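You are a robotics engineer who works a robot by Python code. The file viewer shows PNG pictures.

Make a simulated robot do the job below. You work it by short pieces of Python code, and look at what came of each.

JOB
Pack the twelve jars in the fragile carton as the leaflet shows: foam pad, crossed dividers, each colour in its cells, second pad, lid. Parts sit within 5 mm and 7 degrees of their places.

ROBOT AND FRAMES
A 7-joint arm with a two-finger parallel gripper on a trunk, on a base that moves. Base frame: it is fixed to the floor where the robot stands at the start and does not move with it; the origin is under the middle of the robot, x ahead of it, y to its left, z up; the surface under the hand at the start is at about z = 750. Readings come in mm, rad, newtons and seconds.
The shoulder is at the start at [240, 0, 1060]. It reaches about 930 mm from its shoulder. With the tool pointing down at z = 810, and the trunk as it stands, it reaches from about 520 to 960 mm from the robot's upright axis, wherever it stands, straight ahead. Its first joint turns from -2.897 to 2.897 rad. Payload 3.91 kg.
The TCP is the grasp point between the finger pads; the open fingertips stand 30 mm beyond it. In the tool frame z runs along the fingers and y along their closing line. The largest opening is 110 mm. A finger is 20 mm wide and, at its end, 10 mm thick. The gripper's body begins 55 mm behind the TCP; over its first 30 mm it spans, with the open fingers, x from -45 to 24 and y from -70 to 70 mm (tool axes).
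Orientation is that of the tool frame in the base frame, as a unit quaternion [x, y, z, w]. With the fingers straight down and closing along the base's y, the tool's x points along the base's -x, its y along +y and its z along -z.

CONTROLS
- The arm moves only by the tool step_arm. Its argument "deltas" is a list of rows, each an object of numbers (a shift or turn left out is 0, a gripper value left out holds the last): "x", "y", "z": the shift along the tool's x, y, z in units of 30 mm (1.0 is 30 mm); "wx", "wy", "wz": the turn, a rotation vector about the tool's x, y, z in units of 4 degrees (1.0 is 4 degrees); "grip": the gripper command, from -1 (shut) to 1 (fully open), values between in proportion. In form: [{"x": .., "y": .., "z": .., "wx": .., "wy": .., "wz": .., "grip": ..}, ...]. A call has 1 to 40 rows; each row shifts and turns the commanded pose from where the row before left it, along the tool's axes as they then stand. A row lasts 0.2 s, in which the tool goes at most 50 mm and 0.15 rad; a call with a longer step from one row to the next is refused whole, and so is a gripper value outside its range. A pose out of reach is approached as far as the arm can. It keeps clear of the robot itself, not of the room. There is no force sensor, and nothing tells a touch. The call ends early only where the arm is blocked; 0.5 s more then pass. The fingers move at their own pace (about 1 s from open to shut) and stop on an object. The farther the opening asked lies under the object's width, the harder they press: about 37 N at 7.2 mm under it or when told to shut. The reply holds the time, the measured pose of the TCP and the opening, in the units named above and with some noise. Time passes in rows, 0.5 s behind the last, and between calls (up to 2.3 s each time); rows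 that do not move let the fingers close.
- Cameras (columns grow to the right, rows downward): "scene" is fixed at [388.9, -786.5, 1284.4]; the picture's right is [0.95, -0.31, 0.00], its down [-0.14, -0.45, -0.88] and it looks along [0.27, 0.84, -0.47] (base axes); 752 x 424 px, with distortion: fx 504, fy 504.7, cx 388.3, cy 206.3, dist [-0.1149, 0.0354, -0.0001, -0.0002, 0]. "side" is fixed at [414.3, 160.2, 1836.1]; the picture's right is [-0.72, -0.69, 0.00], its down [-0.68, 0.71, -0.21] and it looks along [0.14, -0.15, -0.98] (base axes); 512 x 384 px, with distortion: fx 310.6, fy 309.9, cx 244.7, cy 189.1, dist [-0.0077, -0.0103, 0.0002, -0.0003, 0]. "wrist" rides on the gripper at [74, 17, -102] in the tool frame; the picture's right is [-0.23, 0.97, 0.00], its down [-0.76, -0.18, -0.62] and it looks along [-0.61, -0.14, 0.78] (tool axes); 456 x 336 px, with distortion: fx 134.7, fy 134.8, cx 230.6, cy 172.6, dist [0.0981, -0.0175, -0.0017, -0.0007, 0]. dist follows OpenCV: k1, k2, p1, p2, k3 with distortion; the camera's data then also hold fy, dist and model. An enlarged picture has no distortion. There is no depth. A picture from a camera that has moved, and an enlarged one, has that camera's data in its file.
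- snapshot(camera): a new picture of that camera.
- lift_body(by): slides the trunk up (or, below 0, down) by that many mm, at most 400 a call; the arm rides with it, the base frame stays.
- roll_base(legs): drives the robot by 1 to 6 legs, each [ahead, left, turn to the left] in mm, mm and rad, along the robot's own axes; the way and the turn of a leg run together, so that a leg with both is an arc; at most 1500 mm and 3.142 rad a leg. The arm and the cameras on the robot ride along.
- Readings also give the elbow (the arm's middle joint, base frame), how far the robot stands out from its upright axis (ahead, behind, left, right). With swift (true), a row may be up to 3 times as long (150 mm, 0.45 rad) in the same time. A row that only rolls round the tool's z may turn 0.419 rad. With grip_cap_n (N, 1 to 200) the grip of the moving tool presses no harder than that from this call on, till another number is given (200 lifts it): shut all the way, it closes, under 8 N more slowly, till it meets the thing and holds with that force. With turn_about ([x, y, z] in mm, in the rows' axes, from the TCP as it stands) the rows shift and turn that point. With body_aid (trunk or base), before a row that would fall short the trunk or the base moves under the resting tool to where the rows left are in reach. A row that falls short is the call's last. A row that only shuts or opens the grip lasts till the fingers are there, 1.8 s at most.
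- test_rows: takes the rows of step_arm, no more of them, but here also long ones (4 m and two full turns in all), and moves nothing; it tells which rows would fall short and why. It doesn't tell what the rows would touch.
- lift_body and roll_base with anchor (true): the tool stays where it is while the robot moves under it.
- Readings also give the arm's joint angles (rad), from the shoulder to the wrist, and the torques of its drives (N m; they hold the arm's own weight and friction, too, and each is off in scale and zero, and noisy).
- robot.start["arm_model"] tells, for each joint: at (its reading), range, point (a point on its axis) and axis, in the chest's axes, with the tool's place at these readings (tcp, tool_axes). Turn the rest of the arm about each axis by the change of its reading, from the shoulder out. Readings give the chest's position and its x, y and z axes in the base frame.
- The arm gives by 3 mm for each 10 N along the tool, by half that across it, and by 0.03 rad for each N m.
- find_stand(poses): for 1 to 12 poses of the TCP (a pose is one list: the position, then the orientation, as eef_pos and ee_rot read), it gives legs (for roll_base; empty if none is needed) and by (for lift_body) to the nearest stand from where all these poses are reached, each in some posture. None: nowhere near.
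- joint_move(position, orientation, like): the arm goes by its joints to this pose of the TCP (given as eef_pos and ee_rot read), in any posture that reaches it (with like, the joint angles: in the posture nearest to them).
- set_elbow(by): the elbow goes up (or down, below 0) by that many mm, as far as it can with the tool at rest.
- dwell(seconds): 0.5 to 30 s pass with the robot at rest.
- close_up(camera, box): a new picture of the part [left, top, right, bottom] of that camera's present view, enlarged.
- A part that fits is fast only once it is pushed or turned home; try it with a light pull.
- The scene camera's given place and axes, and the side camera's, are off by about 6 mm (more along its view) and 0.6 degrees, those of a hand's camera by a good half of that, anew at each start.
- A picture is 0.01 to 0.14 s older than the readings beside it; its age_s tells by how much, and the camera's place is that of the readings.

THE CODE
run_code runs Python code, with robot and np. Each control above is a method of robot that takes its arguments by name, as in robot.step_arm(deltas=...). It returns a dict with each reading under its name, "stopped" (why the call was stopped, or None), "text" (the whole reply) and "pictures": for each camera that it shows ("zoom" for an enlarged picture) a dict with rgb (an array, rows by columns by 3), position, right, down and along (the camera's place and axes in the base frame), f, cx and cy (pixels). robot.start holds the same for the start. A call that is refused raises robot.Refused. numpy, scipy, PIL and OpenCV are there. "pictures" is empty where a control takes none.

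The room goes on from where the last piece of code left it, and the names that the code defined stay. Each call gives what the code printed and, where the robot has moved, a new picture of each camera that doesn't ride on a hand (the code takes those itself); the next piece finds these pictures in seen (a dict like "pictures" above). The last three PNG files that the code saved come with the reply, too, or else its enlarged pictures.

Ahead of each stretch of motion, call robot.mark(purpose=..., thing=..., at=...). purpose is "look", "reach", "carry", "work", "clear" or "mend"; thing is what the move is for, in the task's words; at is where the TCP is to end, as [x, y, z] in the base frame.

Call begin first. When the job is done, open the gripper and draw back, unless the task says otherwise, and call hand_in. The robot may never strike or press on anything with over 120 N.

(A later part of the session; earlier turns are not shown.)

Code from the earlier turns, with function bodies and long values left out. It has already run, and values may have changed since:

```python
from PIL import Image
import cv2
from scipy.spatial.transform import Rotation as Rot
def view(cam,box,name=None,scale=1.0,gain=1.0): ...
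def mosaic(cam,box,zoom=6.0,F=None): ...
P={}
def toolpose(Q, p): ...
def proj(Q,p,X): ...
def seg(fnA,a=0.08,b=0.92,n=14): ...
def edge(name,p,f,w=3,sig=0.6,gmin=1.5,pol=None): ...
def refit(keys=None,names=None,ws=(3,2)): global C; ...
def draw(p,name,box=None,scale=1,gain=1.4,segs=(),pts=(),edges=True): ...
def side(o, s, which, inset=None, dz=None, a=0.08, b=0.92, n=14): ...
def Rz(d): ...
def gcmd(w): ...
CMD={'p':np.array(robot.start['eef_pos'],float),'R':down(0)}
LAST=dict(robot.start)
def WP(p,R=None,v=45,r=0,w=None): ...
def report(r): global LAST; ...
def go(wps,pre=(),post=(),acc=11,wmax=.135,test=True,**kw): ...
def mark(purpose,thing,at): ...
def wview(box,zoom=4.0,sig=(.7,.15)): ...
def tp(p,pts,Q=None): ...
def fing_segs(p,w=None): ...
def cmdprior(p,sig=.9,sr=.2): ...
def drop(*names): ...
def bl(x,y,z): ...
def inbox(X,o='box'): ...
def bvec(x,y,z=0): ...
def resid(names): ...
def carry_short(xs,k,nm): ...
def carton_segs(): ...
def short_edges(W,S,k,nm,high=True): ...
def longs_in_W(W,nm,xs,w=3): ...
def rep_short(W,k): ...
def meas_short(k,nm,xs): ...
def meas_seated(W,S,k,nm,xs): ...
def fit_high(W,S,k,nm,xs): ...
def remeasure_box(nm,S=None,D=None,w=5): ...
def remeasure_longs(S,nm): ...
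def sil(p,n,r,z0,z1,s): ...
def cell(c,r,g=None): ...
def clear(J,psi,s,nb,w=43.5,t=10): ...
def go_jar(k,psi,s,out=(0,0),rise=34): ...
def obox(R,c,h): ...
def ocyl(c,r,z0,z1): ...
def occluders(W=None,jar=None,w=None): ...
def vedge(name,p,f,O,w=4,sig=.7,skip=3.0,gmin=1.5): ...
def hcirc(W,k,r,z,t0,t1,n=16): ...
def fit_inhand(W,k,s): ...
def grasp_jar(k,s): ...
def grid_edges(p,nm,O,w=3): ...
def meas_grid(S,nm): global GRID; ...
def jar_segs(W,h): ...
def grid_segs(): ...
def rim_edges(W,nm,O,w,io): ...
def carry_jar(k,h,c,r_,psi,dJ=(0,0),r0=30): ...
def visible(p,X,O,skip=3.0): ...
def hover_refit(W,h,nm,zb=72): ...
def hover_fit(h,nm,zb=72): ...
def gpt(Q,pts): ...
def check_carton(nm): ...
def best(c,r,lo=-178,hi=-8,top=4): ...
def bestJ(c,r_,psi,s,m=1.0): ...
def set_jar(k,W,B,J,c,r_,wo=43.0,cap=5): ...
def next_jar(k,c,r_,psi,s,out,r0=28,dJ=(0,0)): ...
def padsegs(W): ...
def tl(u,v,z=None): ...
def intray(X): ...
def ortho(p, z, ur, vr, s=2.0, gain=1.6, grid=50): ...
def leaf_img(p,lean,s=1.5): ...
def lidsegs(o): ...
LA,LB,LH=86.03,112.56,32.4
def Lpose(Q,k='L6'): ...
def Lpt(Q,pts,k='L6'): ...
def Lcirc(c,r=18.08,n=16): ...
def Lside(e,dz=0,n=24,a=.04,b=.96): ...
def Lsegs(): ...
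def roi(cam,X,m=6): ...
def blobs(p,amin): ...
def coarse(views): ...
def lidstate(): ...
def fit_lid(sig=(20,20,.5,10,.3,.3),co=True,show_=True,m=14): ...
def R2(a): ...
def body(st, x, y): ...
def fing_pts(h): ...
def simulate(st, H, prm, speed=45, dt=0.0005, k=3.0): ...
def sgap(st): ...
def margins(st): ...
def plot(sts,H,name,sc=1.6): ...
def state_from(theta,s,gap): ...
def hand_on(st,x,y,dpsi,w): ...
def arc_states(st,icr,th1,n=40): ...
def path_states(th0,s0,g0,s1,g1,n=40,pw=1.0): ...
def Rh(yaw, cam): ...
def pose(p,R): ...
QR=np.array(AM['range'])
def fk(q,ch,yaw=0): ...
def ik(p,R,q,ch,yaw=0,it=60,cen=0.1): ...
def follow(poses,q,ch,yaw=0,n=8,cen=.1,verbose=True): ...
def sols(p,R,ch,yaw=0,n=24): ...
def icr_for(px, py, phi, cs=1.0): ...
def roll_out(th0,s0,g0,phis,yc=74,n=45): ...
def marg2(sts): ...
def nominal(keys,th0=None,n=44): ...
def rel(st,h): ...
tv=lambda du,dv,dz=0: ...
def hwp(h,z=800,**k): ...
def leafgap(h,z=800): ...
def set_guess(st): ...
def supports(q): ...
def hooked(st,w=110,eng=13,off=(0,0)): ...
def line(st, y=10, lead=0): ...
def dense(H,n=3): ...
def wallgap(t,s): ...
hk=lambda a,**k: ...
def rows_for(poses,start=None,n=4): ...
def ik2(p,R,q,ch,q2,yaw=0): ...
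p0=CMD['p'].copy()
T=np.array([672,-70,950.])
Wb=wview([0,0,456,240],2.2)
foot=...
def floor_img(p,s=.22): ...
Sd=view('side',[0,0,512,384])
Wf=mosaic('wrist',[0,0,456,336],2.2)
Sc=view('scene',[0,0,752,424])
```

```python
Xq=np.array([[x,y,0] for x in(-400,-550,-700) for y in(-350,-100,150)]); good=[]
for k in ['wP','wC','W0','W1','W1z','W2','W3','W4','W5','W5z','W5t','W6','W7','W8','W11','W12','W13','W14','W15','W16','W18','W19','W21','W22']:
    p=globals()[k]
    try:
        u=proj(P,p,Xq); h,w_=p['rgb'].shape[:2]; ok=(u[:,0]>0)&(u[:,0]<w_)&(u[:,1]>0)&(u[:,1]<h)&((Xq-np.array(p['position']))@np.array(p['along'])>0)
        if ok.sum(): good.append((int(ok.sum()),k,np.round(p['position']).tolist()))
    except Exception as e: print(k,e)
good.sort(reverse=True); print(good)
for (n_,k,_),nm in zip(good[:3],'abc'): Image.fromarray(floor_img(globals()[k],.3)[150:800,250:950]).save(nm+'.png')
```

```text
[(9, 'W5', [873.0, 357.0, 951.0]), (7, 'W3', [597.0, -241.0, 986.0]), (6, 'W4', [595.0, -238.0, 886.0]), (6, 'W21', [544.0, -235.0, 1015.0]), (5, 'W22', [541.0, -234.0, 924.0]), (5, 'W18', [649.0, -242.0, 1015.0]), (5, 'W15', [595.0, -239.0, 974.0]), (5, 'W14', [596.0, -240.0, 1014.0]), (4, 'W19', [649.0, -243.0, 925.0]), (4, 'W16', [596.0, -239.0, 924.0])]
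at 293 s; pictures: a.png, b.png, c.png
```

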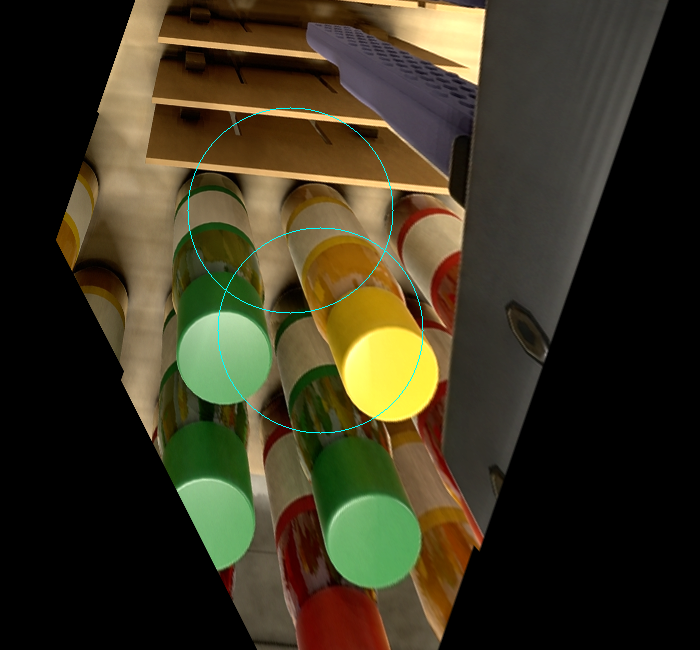

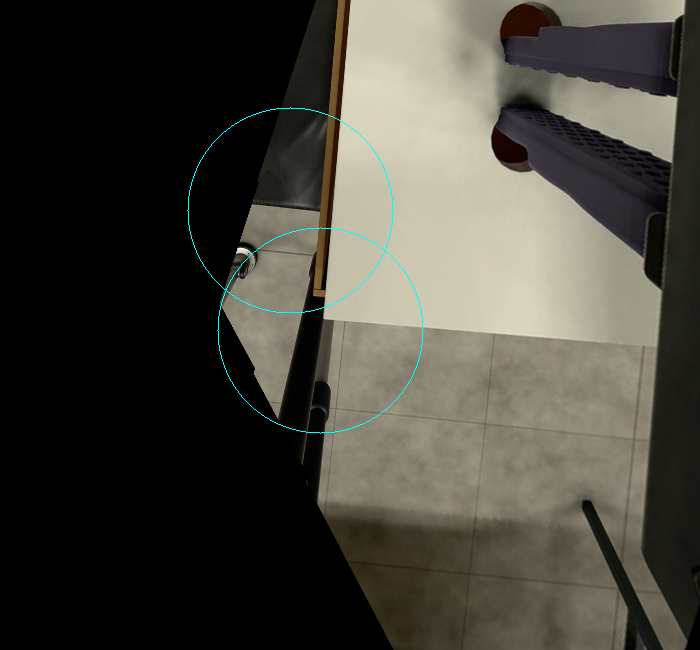

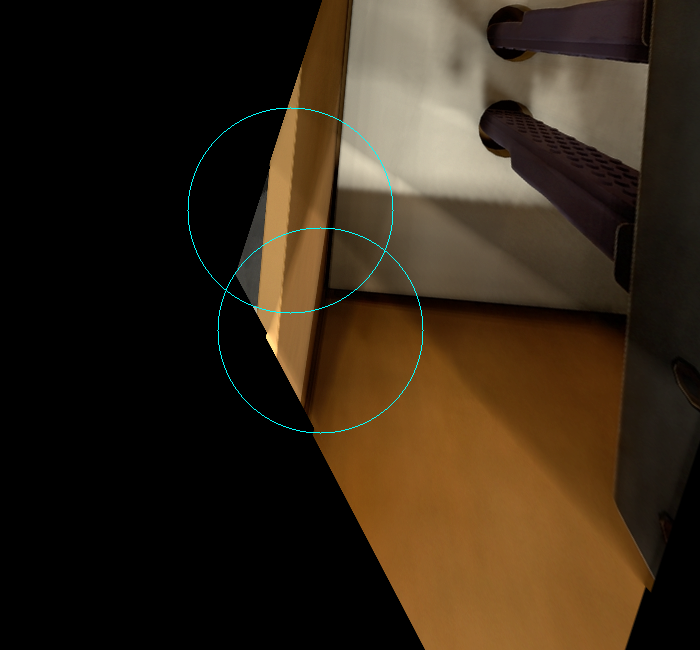

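```python
mark('reach','lid',CMD['p']+[-380,-100,0])
r=robot.roll_base(legs=[[-380,-100,0]]); print(r['text'])
CMD['p']=np.array(r['eef_pos']); CMD['R']=Rot.from_quat(r['ee_rot']).as_matrix(); report(r)
```

```text
t: 296.0
eef_pos: [296.5, -173.3, 952.0]
ee_rot: [0.999, -0.052, -0.001, -0.002]
gripper_width: 59.8
joint angles: [1.176, 1.73, -1.403, 1.988, -1.354, 1.655, 0.937]
joint torques: [-0.22, 14.86, 8.63, -1.49, -0.08, -0.06, 0.01]
elbow: [29.1, -412.5, 1116.5]
trunk travel left (down, up): [-570.0, 112.0]
robot x, y, heading: [-377.3, -97.4, -0.004]
stands out: [773.0, 340.0, 340.0, 384.0]
chest position: [-237.1, -99.7, 1055.8]
chest axes: [[1.0, -0.0015, 0.0004], [0.0015, 1.0, 0.0001], [-0.0004, -0.0001, 1.0]]
t 296.0 pos [296.5, -173.3, 952.0] err [0. 0. 0.] rot err [0. 0. 0.] w 59.8 stopped None
  q [1.176, 1.73, -1.403, 1.988, -1.354, 1.655, 0.937] tau [-0.22, 14.86, 8.63, -1.49, -0.08, -0.06, 0.01] elbow [29.1, -412.5, 1116.5] chest [-237.1, -99.7, 1055.8]
at 296 s; pictures: scene, side
```

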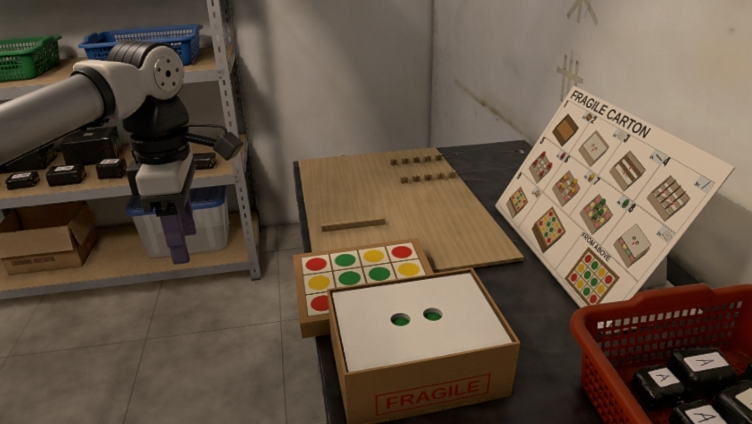

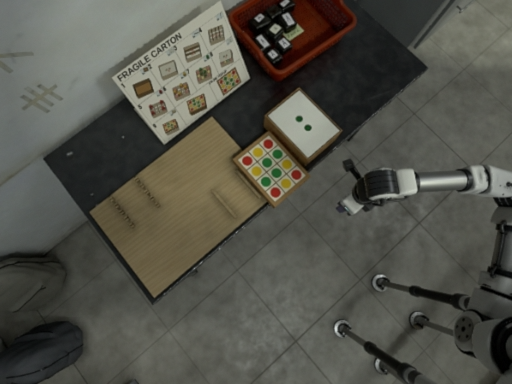

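```python
def fit_box(nm='fb'):
    S=mosaic('scene',[320,262,530,424],4.0); S2=mosaic('side',[255,80,350,172],6.0); old=P['box'].copy(); nn=[]
    for q,p in(('sc',S),('sd',S2)):
        for e in['+x','-x','+y','-y']: edge(('box',nm,q,e),p,side('box','boxS',e,n=20),w=3); nn.append(('box',nm,q,e))
    edge(('box',nm,'bot'),S,side('box','boxS','-y',dz=lambda Q:Q['boxS'][2],a=.25),w=3); nn.append(('box',nm,'bot'))
    refit(['box'],nn,ws=(3,1.5)); resid(nn); drop(*nn); print('\nbox',P['box'].round(2),'moved',(P['box']-old).round(2)); return S
S=fit_box(); S1,S2=fit_lid(sig=(3,3,2,2,2,2),co=False,show_=False)
RLT=np.array([[1,0,0],[0,0,1],[0,-1,0]],float)   # tool axes in the lid's frame
def grasp_pose(e=3.6,back=0):
    R,t=Lpose(P); return t+R@[0,-LB+e-30-back,-16.6],R@RLT
pg,Rg=grasp_pose(back=55); ch=LAST['chest position']; print(intray(pg).round(1),Rg.round(3))
qt,e,ps=ik2(pg,Rg,[1.25,1.1,-2.1,2.0,-.8,-1.1,.25],ch,1.12); print(qt.round(2),e,ps[3].round(0))
qa=np.array(LAST['joint angles'])
for f in np.linspace(0,1,9):
    p_,R_,ps,_=fk(qa+(qt-qa)*f,ch); X=intray(p_+np.array([[0,0,30],[0,70,-55],[0,-70,-55],[95,17,-102],[0,0,-205]])@R_.T); print(round(f,2),X[0].round(0),'max u',X[:,0].max().round(0),'elbow',ps[3].round(0))
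```

```text
('box', 'fb', 'sc', '+x') 20 0.07 0.03 | ('box', 'fb', 'sc', '-x') 20 -0.16 0.3 | ('box', 'fb', 'sc', '+y') 20 -0.03 0.32 | ('box', 'fb', 'sc', '-y') 20 0.0 0.05 | ('box', 'fb', 'sd', '+x') 20 0.22 0.05 | ('box', 'fb', 'sd', '-x') 20 -0.12 0.09 | ('box', 'fb', 'sd', '+y') 20 -0.07 0.04 | ('box', 'fb', 'sd', '-y') 20 -0.21 0.06 | ('box', 'fb', 'bot') 14 0.14 0.22 | 

box [ 573.86 -311.1   844.62   -5.38] moved [-0.    0.04 -0.    0.  ]
sc 218 0.23 | sd 288 0.16 | L6 [ 551.72 -131.48  787.9   -95.91    2.71   -1.26] sd [0.04 0.05 0.05 0.03 0.06 0.05] state u,v,theta [ 77.2 -28.4  90.1]
[[-116.4  -27.2  768. ]] [[-0.102  0.022  0.994]
 [-0.994  0.047 -0.103]
 [-0.049 -0.999  0.017]]
[ 1.25  1.12 -2.25  2.12 -0.86 -1.26  0.32] 4.0472531970283075e-16 [ -12. -389.  879.]
0.0 [-172.  -93.  922.] max u -77.0 elbow [  31. -414. 1119.]
0.12 [-157.  -21.  878.] max u -68.0 elbow [  30. -419. 1088.]
0.25 [-143.   43.  859.] max u -63.0 elbow [  28. -422. 1057.]
0.38 [-124.   88.  857.] max u -63.0 elbow [  24. -422. 1026.]
0.5 [-100.  108.  861.] max u -68.0 elbow [  19. -420.  995.]
0.62 [-76. 101. 859.] max u -76.0 elbow [  13. -416.  964.]
0.75 [-60.  71. 844.] max u -60.0 elbow [   6. -409.  935.]
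0.88 [-61.  25. 812.] max u -61.0 elbow [  -2. -400.  906.]
1.0 [-86. -27. 769.] max u -86.0 elbow [ -12. -389.  879.]
at 296 s; pictures: 1110_zoom.png, 1111_zoom.png, 1112_zoom.png
```

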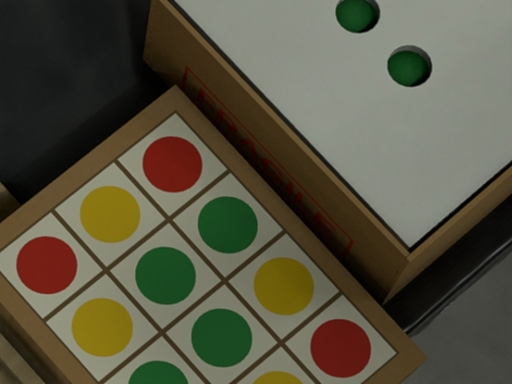

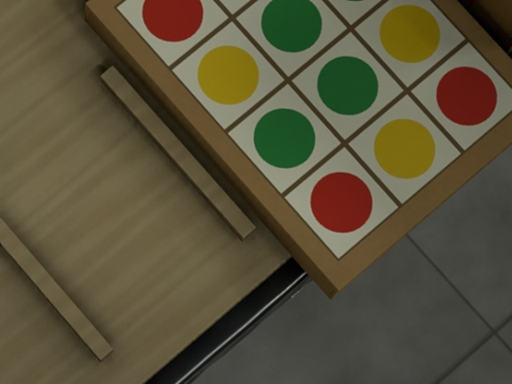

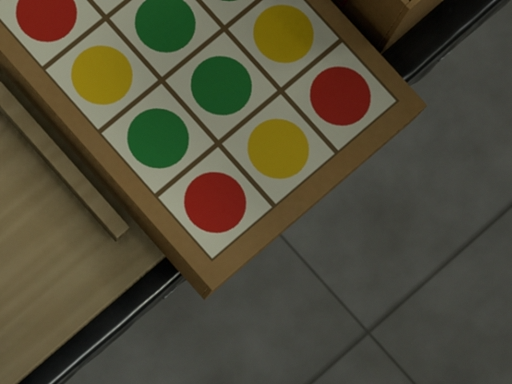

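```python
pg,Rg=grasp_pose(back=70); qt,e,ps=ik2(pg,Rg,qt,ch,1.12); print(qt.round(2))
mark('reach','lid',grasp_pose()[0])
r=robot.joint_move(position=[float(a) for a in pg],orientation=[float(a) for a in Rot.from_matrix(Rg).as_quat()],like=[float(a) for a in qt])
CMD['p'],CMD['R']=pg.copy(),Rg.copy(); report(r); print(r['text'])
W=wview([20,0,440,230],2.5,sig=(3,.5)); draw(W,'a.png',scale=1.2,gain=1.6,segs=Lsegs()+fing_segs(W))
```

```text
[ 1.27  1.12 -2.28  2.16 -0.89 -1.28  0.32]
t 300.2 pos [343.7, -109.0, 767.3] err [-0.6  0.1 -0.5] rot err [0.04 0.14 0.01] w 59.8 stopped None
  q [1.281, 1.107, -2.274, 2.159, -0.885, -1.264, 0.302] tau [-0.6, 10.0, 6.72, 5.34, -1.06, -0.42, -0.03] elbow [-23.3, -390.0, 871.3] chest [-237.2, -99.8, 1055.3]
t: 300.2
eef_pos: [343.7, -109.0, 767.3]
ee_rot: [-0.457, 0.533, -0.517, 0.49]
gripper_width: 59.8
joint angles: [1.281, 1.107, -2.274, 2.159, -0.885, -1.264, 0.302]
joint torques: [-0.6, 10.0, 6.72, 5.34, -1.06, -0.42, -0.03]
elbow: [-23.3, -390.0, 871.3]
trunk travel left (down, up): [-570.0, 112.0]
robot x, y, heading: [-377.7, -97.6, -0.004]
stands out: [754.0, 340.0, 340.0, 360.0]
chest position: [-237.2, -99.8, 1055.3]
chest axes: [[1.0, -0.0014, 0.0], [0.0014, 1.0, 0.0], [0.0, 0.0, 1.0]]
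at 300 s; pictures: scene, side, a.png
```

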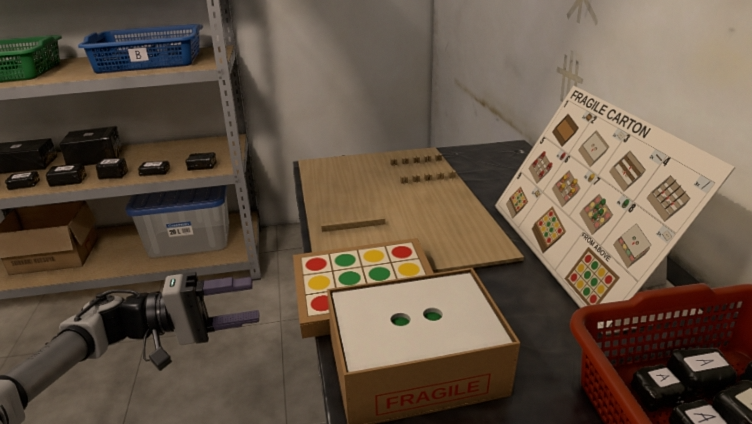

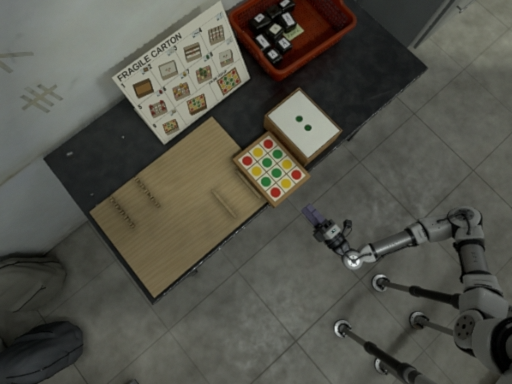

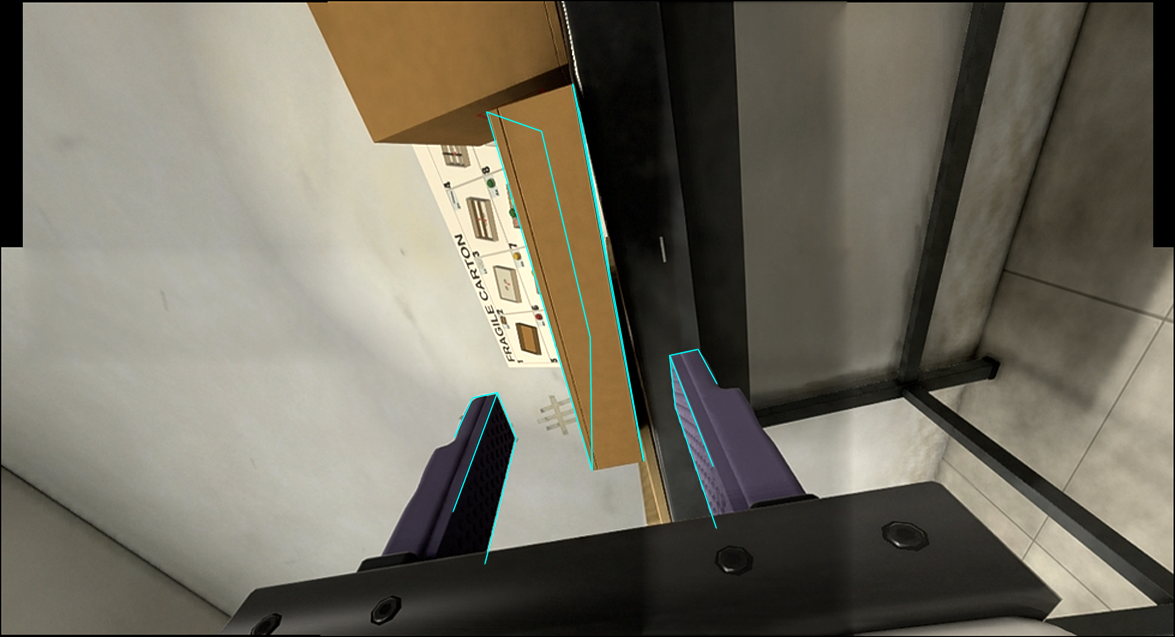

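```python
Rg2=Rh(P['box'][3],-1); pg,Rg=grasp_pose(3.5)
ps=[(pg,Rg),(pg+[0,0,110],Rg2),(bl(-139,0,870),Rg2),(bl(-139,0,831),Rg2),(bl(-170,0,831),Rg2),(bl(-170,0,900),Rg2)]
print(robot.test_rows(deltas=rows_for(ps,n=5))['text'][:300])
mark('reach','lid',pg); go([WP(pg-10*Rg[:,2],Rg,v=20,w=45),WP(pg,v=6)])
def lid_near_edges(W,nm,w=6,O=None):
    O=occluders(W) if O is None else O; nn=[]
    nn+=vedge((nm,'top'),W,Lside('-y',0.9,30),O,w=w,skip=1); nn+=vedge((nm,'bot'),W,Lside('-y',32.4,30),O,w=w,skip=1)
    for sg in(-1,1): nn+=vedge((nm,'end',sg),W,seg(lambda Q,sg=sg:Lpt(Q,[[sg*LA,-LB,-1],[sg*LA,-LB,-32]]),.1,.9,8),O,w=w,skip=1)
    return nn
W=wview([120,0,340,225],4.0); cmdprior(W); nn=lid_near_edges(W,'g1'); refit([W['id']],nn,ws=(6,3)); resid(nn)
def in_lid(W):
    R,t=toolpose(P,W); RL,tL=Lpose(P); c=RL.T@(t+30*R[:,2]-tL); return 'e %.2f x %.2f z %.2f'%(c[1]+LB,c[0],c[2]+16.6),np.degrees(cv2.Rodrigues((RL@RLT).T@R)[0].ravel()).round(2)
print(in_lid(W)); draw(W,'a.png',scale=1.1,gain=1.7,segs=fing_segs(W)); drop(*nn)
u=proj(P,dict(robot.start['pictures']['scene'],cam='scene'),pg+28*Rg[:,2])[0]
S=view('scene',[u[0]-40,u[1]-24,u[0]+40,u[1]+24]); draw(S,'b.png',scale=2,gain=2,segs=fing_segs(W)+Lsegs())
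```

```text
every row is in reach
7 rows
t 302.1 pos [413.2, -116.1, 770.3] err [-0.6  0.2  1.3] rot err [0.04 0.14 0.01] w 44.4 stopped None
  q [1.175, 1.096, -2.119, 1.988, -0.799, -1.154, 0.323] tau [-0.69, 11.86, 7.52, 4.56, -1.01, -0.28, 0.0] elbow [7.9, -375.5, 874.1] chest [-239.1, -100.6, 1054.3]
('g1', 'top') 24 -0.2 0.77 | ('g1', 'bot') 24 0.74 1.34 | ('g1', 'end', 1) 8 -0.01 0.09 | 
('e 3.64 x -0.88 z -0.48', array([-0.09, -0.13,  0.1 ]))
at 302 s; pictures: scene, side, a.png, b.png
```

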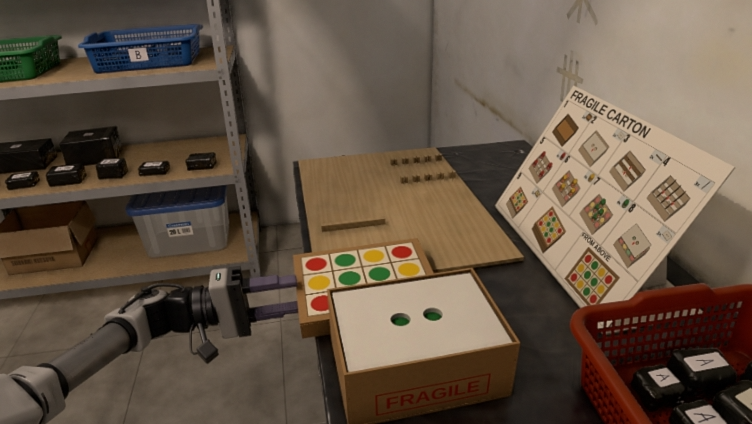

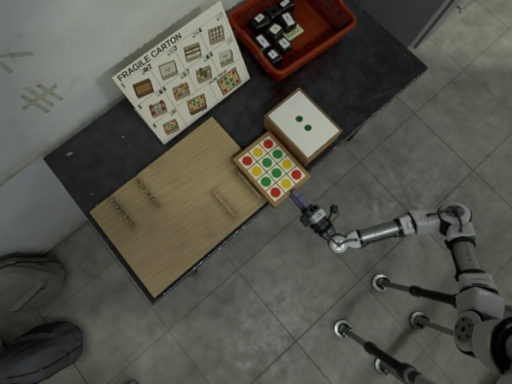

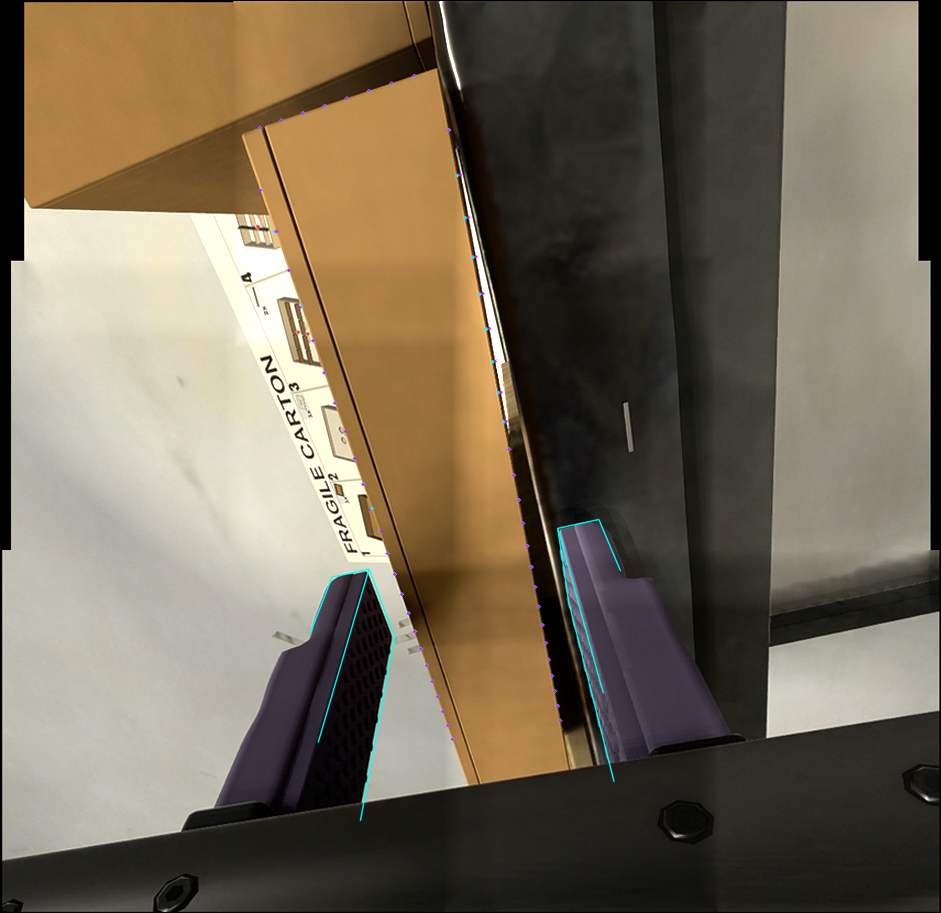

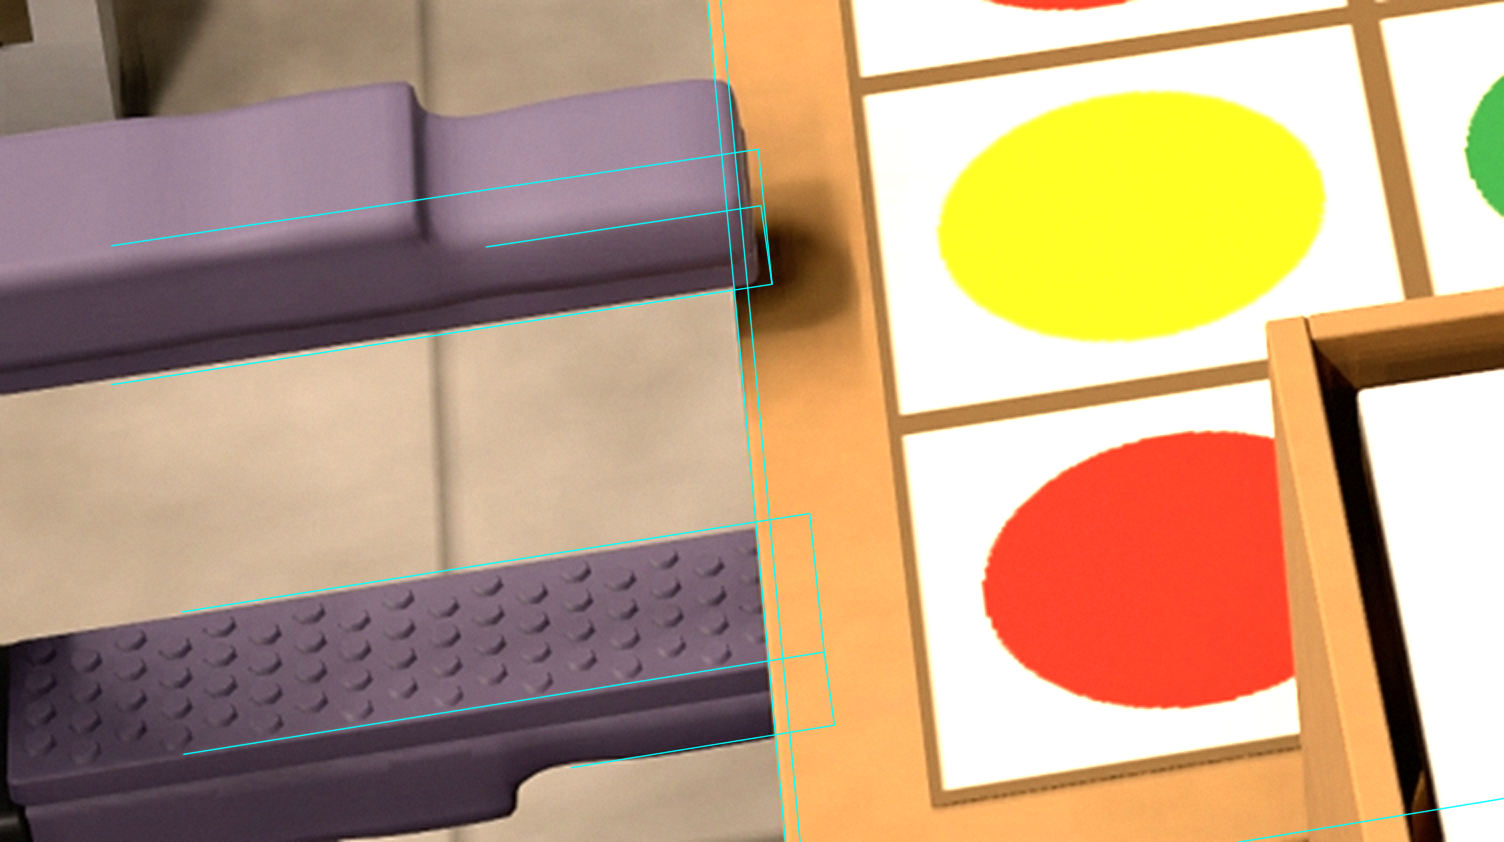

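```python
def tip_edges(W,nm,S=None,w=14):
    R,t=toolpose(P,W); u=proj(P,dict(robot.start['pictures']['scene'],cam='scene'),t+28*R[:,2])[0]
    S=S or view('scene',[u[0]-40,u[1]-24,u[0]+40,u[1]+24]); y=-(W['w']/2+2.2)
    edge((nm,'tip'),S,seg(lambda Q:tp(W,[[-8,y,30],[8,y,30]],Q),0,1,12),w=w,sig=.8,gmin=2); return S,[(nm,'tip')]
def measure_grasp(nm):
    W=wview([120,0,340,225],4.0); cmdprior(W); nn=lid_near_edges(W,nm); S,n2=tip_edges(W,nm,w=9); nn+=n2
    refit([W['id']],nn,ws=(8,4)); resid(nn); print(in_lid(W)); draw(S,'b.png',box=[250,0,520,424],scale=2.5,gain=2,segs=fing_segs(W)); drop(*nn); return W
W=measure_grasp('g2')
```

```text
('g2', 'top') 24 -0.71 0.75 | ('g2', 'bot') 24 1.31 1.51 | ('g2', 'end', 1) 8 -0.02 0.06 | ('g2', 'tip') 12 0.17 0.25 | 
('e 2.65 x -1.01 z -0.59', array([-0.07, -0.16,  0.13]))
at 302 s; pictures: b.png
```

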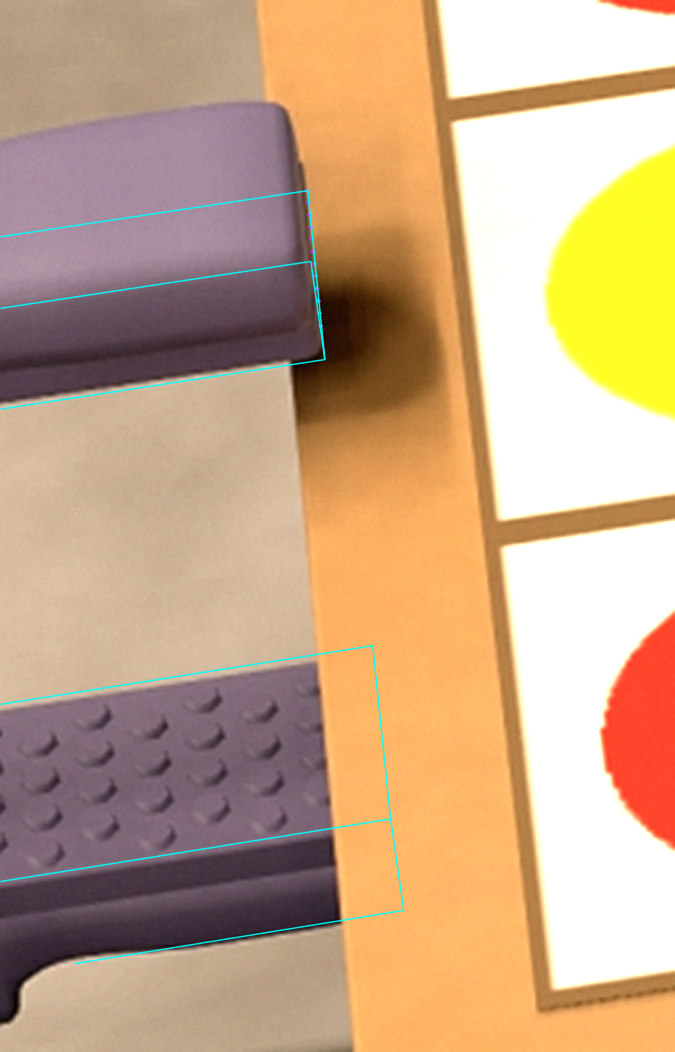

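```python
T=CMD['p']+0.8*CMD['R'][:,2]+[0,0,1.1]; mark('reach','lid',T); go([WP(T,v=3)]); W=measure_grasp('g3')
```

```text
1 rows
t 302.5 pos [412.6, -116.7, 770.8] err [-2.  -0.3  0.7] rot err [0.04 0.14 0.01] w 44.4 stopped None
  q [1.175, 1.098, -2.119, 1.99, -0.798, -1.154, 0.321] tau [-0.14, 12.07, 7.53, 4.82, -1.03, -0.38, -0.06] elbow [7.9, -375.5, 874.1] chest [-239.1, -100.6, 1054.3]
('g3', 'top') 24 -0.56 0.86 | ('g3', 'bot') 24 0.79 1.23 | ('g3', 'end', 1) 8 -0.03 0.06 | ('g3', 'tip') 12 0.09 0.3 | 
('e 3.08 x -1.13 z 0.46', array([-0.01, -0.14,  0.14]))
at 303 s; pictures: scene, side, b.png
```

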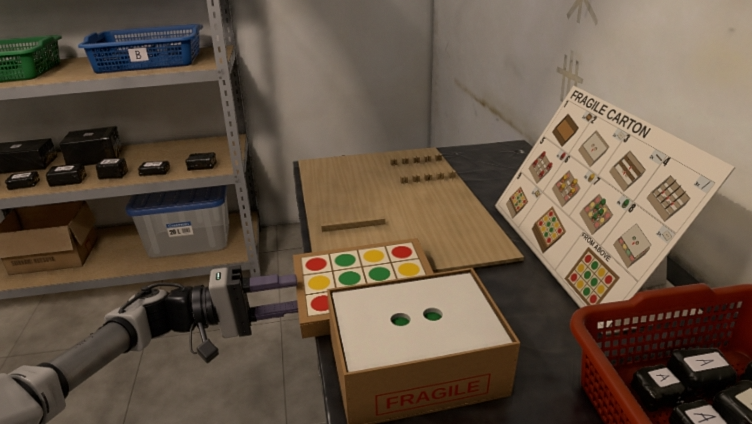

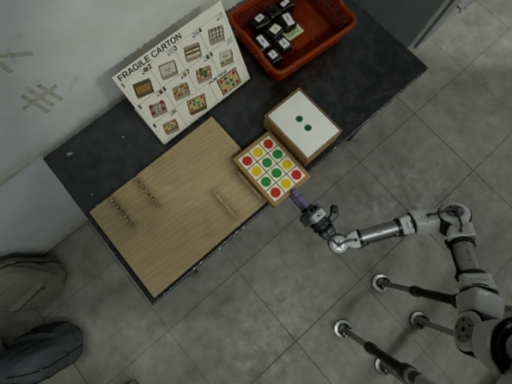

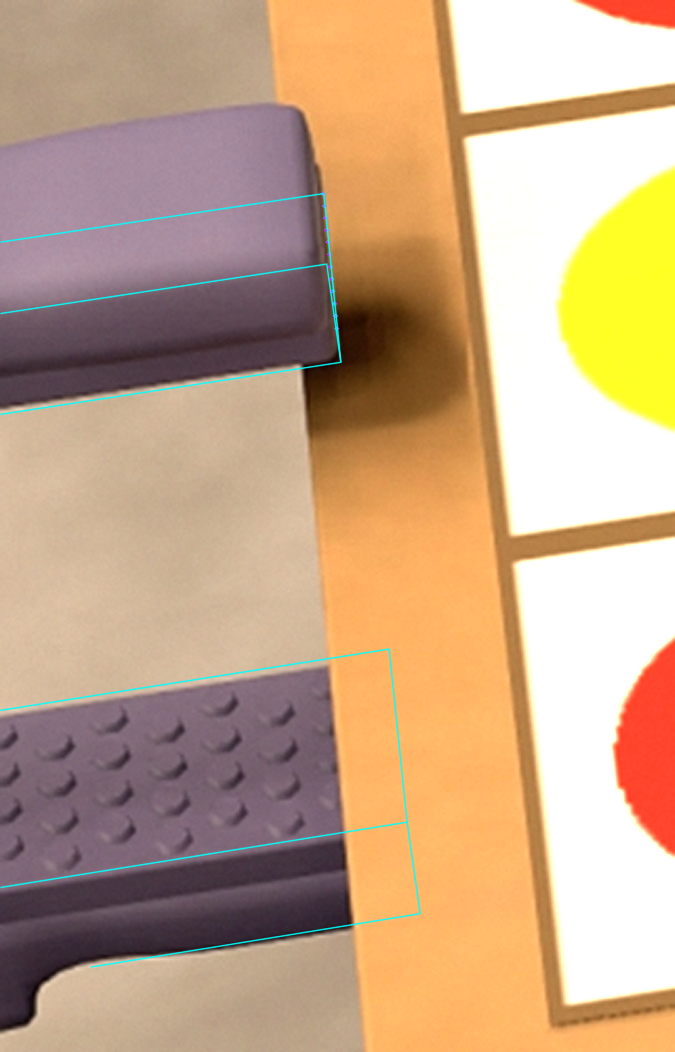

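```python
old=P['L6'].copy(); r=go([],post=[{'grip':-1}],grip_cap_n=22)
S1,S2=fit_lid(sig=(3,3,2,2,2,2),co=False,show_=False); print('lid moved',(P['L6']-old).round(2))
W=measure_grasp('g4'); draw(W,'a.png',scale=1.1,gain=1.7,segs=fing_segs(W))
```

```text
1 rows
t 303.7 pos [412.6, -116.8, 770.8] err [-2.  -0.4  0.7] rot err [0.04 0.14 0.01] w 31.2 stopped None
  q [1.175, 1.098, -2.119, 1.99, -0.798, -1.154, 0.321] tau [-0.24, 11.61, 7.63, 4.96, -1.13, -0.37, 0.01] elbow [7.9, -375.5, 874.1] chest [-239.1, -100.6, 1054.3]
sc 219 0.27 | sd 288 0.14 | L6 [ 551.81 -131.63  788.1   -95.89    2.94   -1.13] sd [0.04 0.05 0.05 0.03 0.06 0.05] state u,v,theta [ 77.3 -28.5  90. ]
lid moved [ 0.09 -0.15  0.2   0.02  0.23  0.13]
('g4', 'top') 17 -0.85 1.0 | ('g4', 'bot') 12 1.33 1.33 | ('g4', 'end', 1) 8 -0.02 0.06 | ('g4', 'tip') 12 0.14 0.38 | 
('e 3.03 x -1.15 z 0.07', array([ 0.15, -0.14, -0.07]))
at 304 s; pictures: scene, side, b.png, a.png
```

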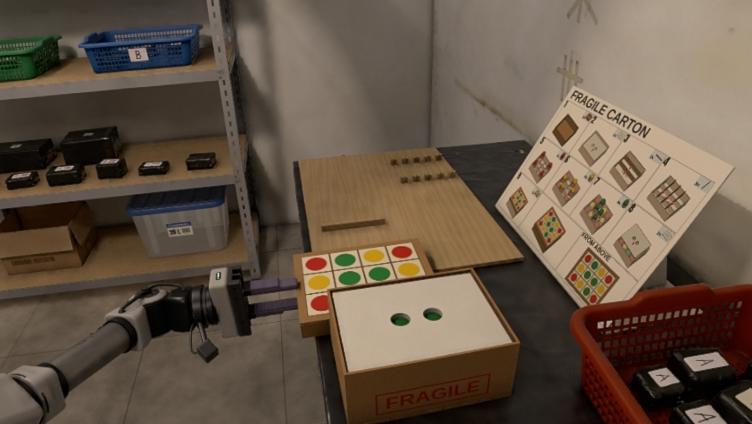

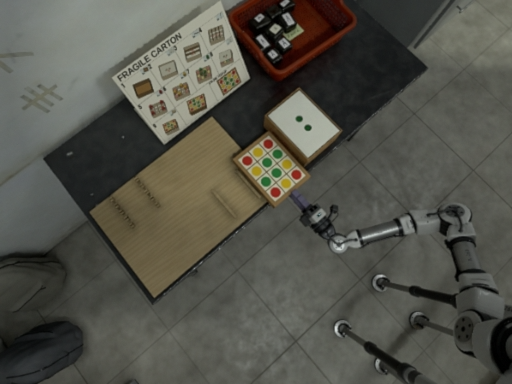

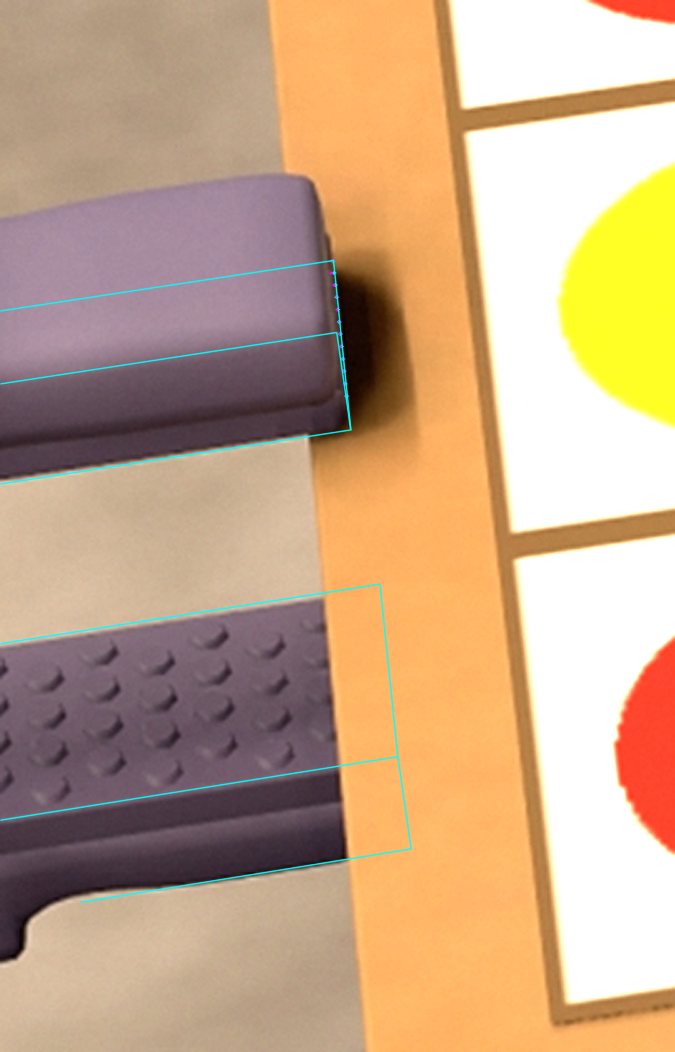

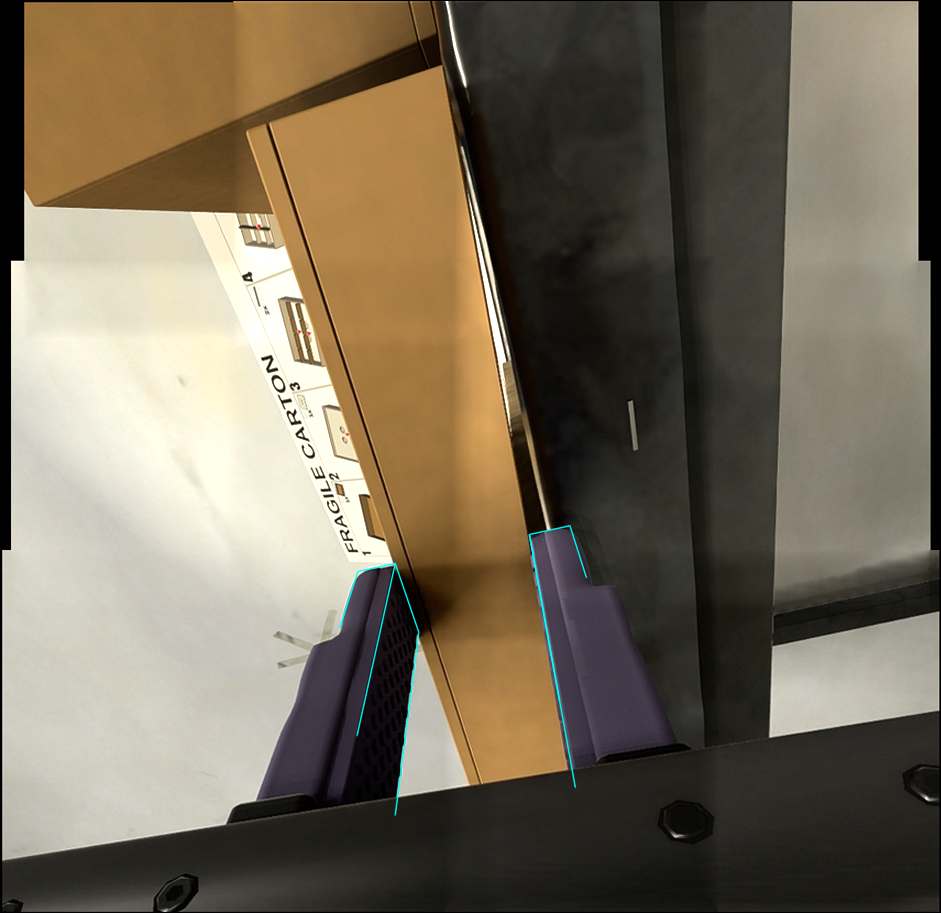

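```python
def lid_in_tool(p,R):
    RL,tL=Lpose(P); return R.T@RL,R.T@(tL-p)
def set_L(R,t):
    yaw=np.degrees(np.arctan2(R[1,0],R[0,0])); w=np.degrees(cv2.Rodrigues(R@Rz(yaw).T)[0].ravel()); P['L6'][:]=[*t,yaw+w[2],w[0],w[1]]
REL=lid_in_tool(CMD['p'],CMD['R'])
def predict(): set_L(CMD['R']@REL[0],CMD['p']+CMD['R']@REL[1])
Rl=Rh(P['L6'][3]+90,-1); T=CMD['p']+[0,0,14]; mark('carry','lid',bl(-139,0,832))
go([WP(T,Rl,v=5)]); predict(); exp=P['L6'].copy()
S1,S2=fit_lid(sig=(5,5,8,3,5,5),co=False); print('off prediction',(P['L6']-exp).round(2)); print(intray(Lsegs()[1][:4]).round(1))
W=measure_grasp('g5')
```

```text
4 rows
t 304.9 pos [412.6, -116.2, 784.4] err [-2.   0.2  0.3] rot err [ 0.23  0.1  -0.07] w 31.2 stopped None
  q [1.171, 1.131, -2.1, 2.025, -0.74, -1.164, 0.251] tau [0.23, 12.68, 8.09, 5.03, -1.21, -0.4, -0.06] elbow [13.0, -381.0, 883.8] chest [-239.1, -100.6, 1054.3]
sc 228 0.22 | sd 285 0.15 | L6 [ 552.84 -131.24  798.98  -95.9     0.51    0.12] sd [0.04 0.04 0.05 0.03 0.05 0.04] state u,v,theta [ 78.3 -28.   90.1]
off prediction [ 0.65 -0.46 -0.8  -0.02  0.29 -0.01]
[[ 190.7 -113.9  765.5]
 [ -34.4 -113.6  766.2]
 [ -34.2   58.4  767.7]
 [ 190.9   58.2  767. ]]
('g5', 'top') 21 -1.72 0.87 | ('g5', 'bot') 12 0.26 0.77 | ('g5', 'end', 1) 8 0.45 1.39 | ('g5', 'tip') 12 0.13 0.25 | 
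('e 3.00 x -1.15 z 0.25', array([ 0.14, -0.15, -0.18]))
at 305 s; pictures: scene, side, c.png, b.png
```

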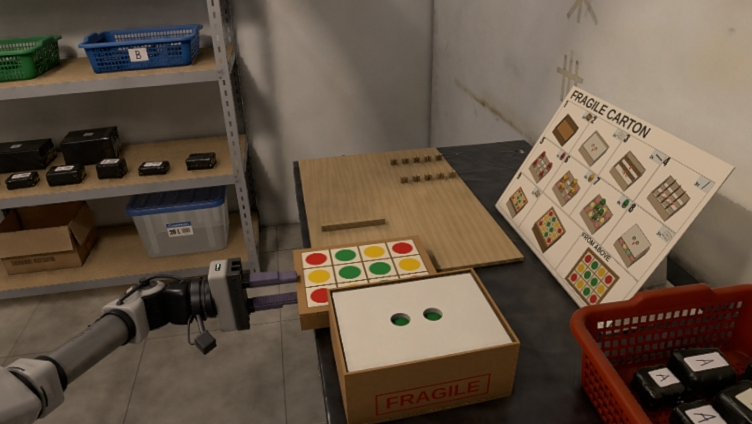

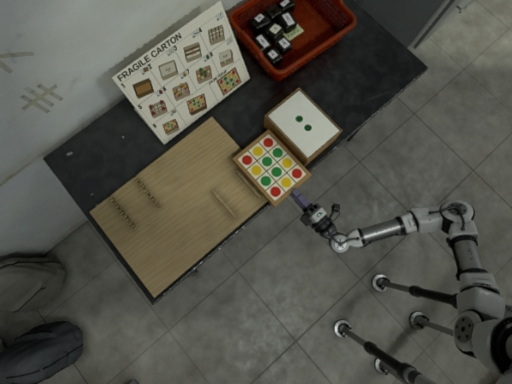

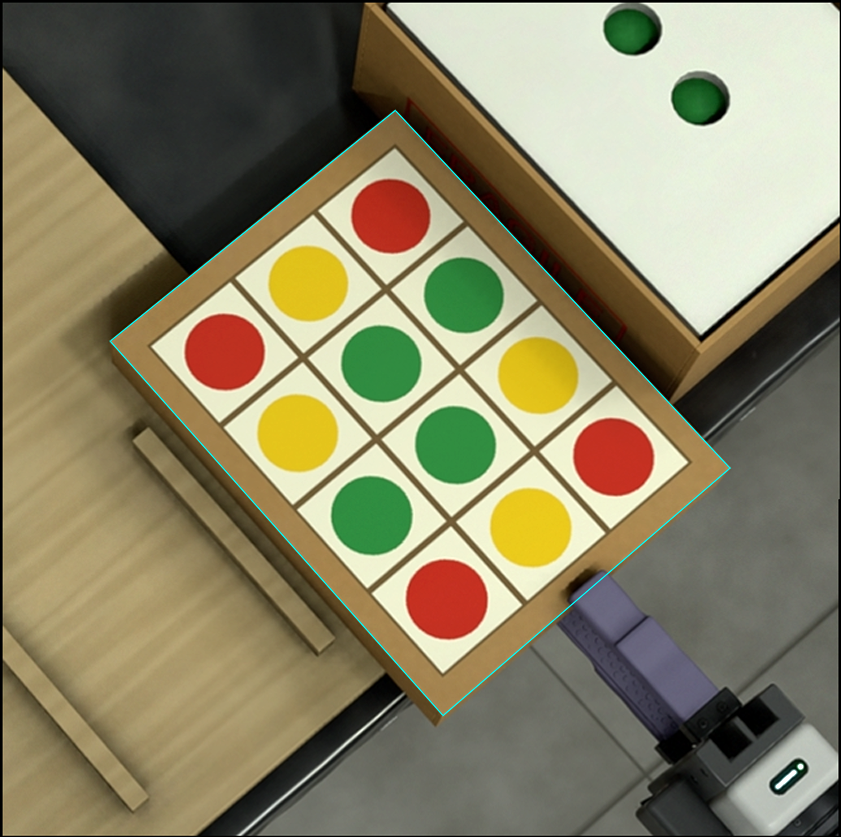

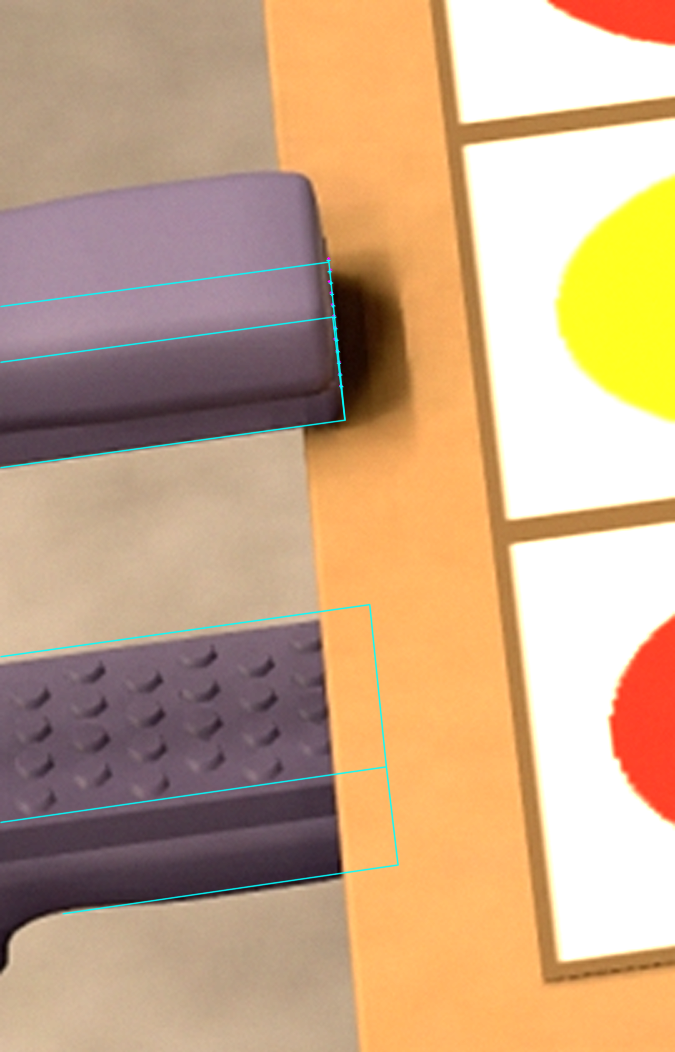

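```python
def hand_for(Rd,td):
    R=Rd@REL[0].T; return td-R@REL[1],R
REL=lid_in_tool(CMD['p'],CMD['R']); RD=Rz(P['box'][3]-90); p0=CMD['p'].copy()
Hh,RH=hand_for(RD,bl(-2.2,0,881.2)); mark('carry','lid',hand_for(RD,bl(0,0,849))[0])
go([WP(p0+tv(2,1,25),CMD['R'],v=14),WP([*(p0+tv(12,3))[:2],897],r=22,v=24),WP(Hh+bvec(-2,0)+[0,0,28],RH,r=18,v=30),WP(Hh+[0,0,9],v=12),WP(Hh,v=6)],acc=8)
predict(); exp=P['L6'].copy(); S1,S2=fit_lid(sig=(5,5,8,3,5,5),co=False); print('off prediction',(P['L6']-exp).round(2))
def lid_vs_box():
    c=inbox(Lpt(P,[[a*(LA-3),b*(LB-3),-32.2] for a,b in((1,-1),(-1,-1),(1,1),(-1,1))]))
    for nm,x in zip(('near right','near left','far right','far left'),c): print('  %s: gap along %.2f across %.2f, above rim %.1f'%(nm,abs(x[0])-108.5,abs(x[1])-82,x[2]-844.6))
lid_vs_box()
W=wview([120,0,340,225],4.0); draw(W,'a.png',scale=1.1,gain=1.7)
```

```text
17 rows
t 308.5 pos [432.4, -298.2, 865.5] err [-0.9 -0.8 -0.4] rot err [ 0.28  0.02 -0.13] w 31.2 stopped None
  q [1.496, 1.323, -1.937, 1.991, -0.646, -0.707, 0.335] tau [-0.35, 13.98, 9.46, 3.26, -0.85, -0.57, -0.01] elbow [-80.5, -439.1, 955.1] chest [-238.5, -100.1, 1057.5]
sc 284 0.23 | sd 284 0.12 | L6 [ 571.8  -310.99  881.4   -95.36   -0.04    0.1 ] sd [0.03 0.04 0.04 0.03 0.04 0.03] state u,v,theta [ 115.5 -204.9   89.5]
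off prediction [ 0.14 -0.1   0.2   0.02 -0.04  0.1 ]
  near right: gap along 3.15 across 1.18, above rim 4.9
  near left: gap along 3.20 across 0.88, above rim 4.7
  far right: gap along -1.03 across 1.11, above rim 4.5
  far left: gap along -1.08 across 0.95, above rim 4.3
at 309 s; pictures: scene, side, b.png, c.png, a.png
```

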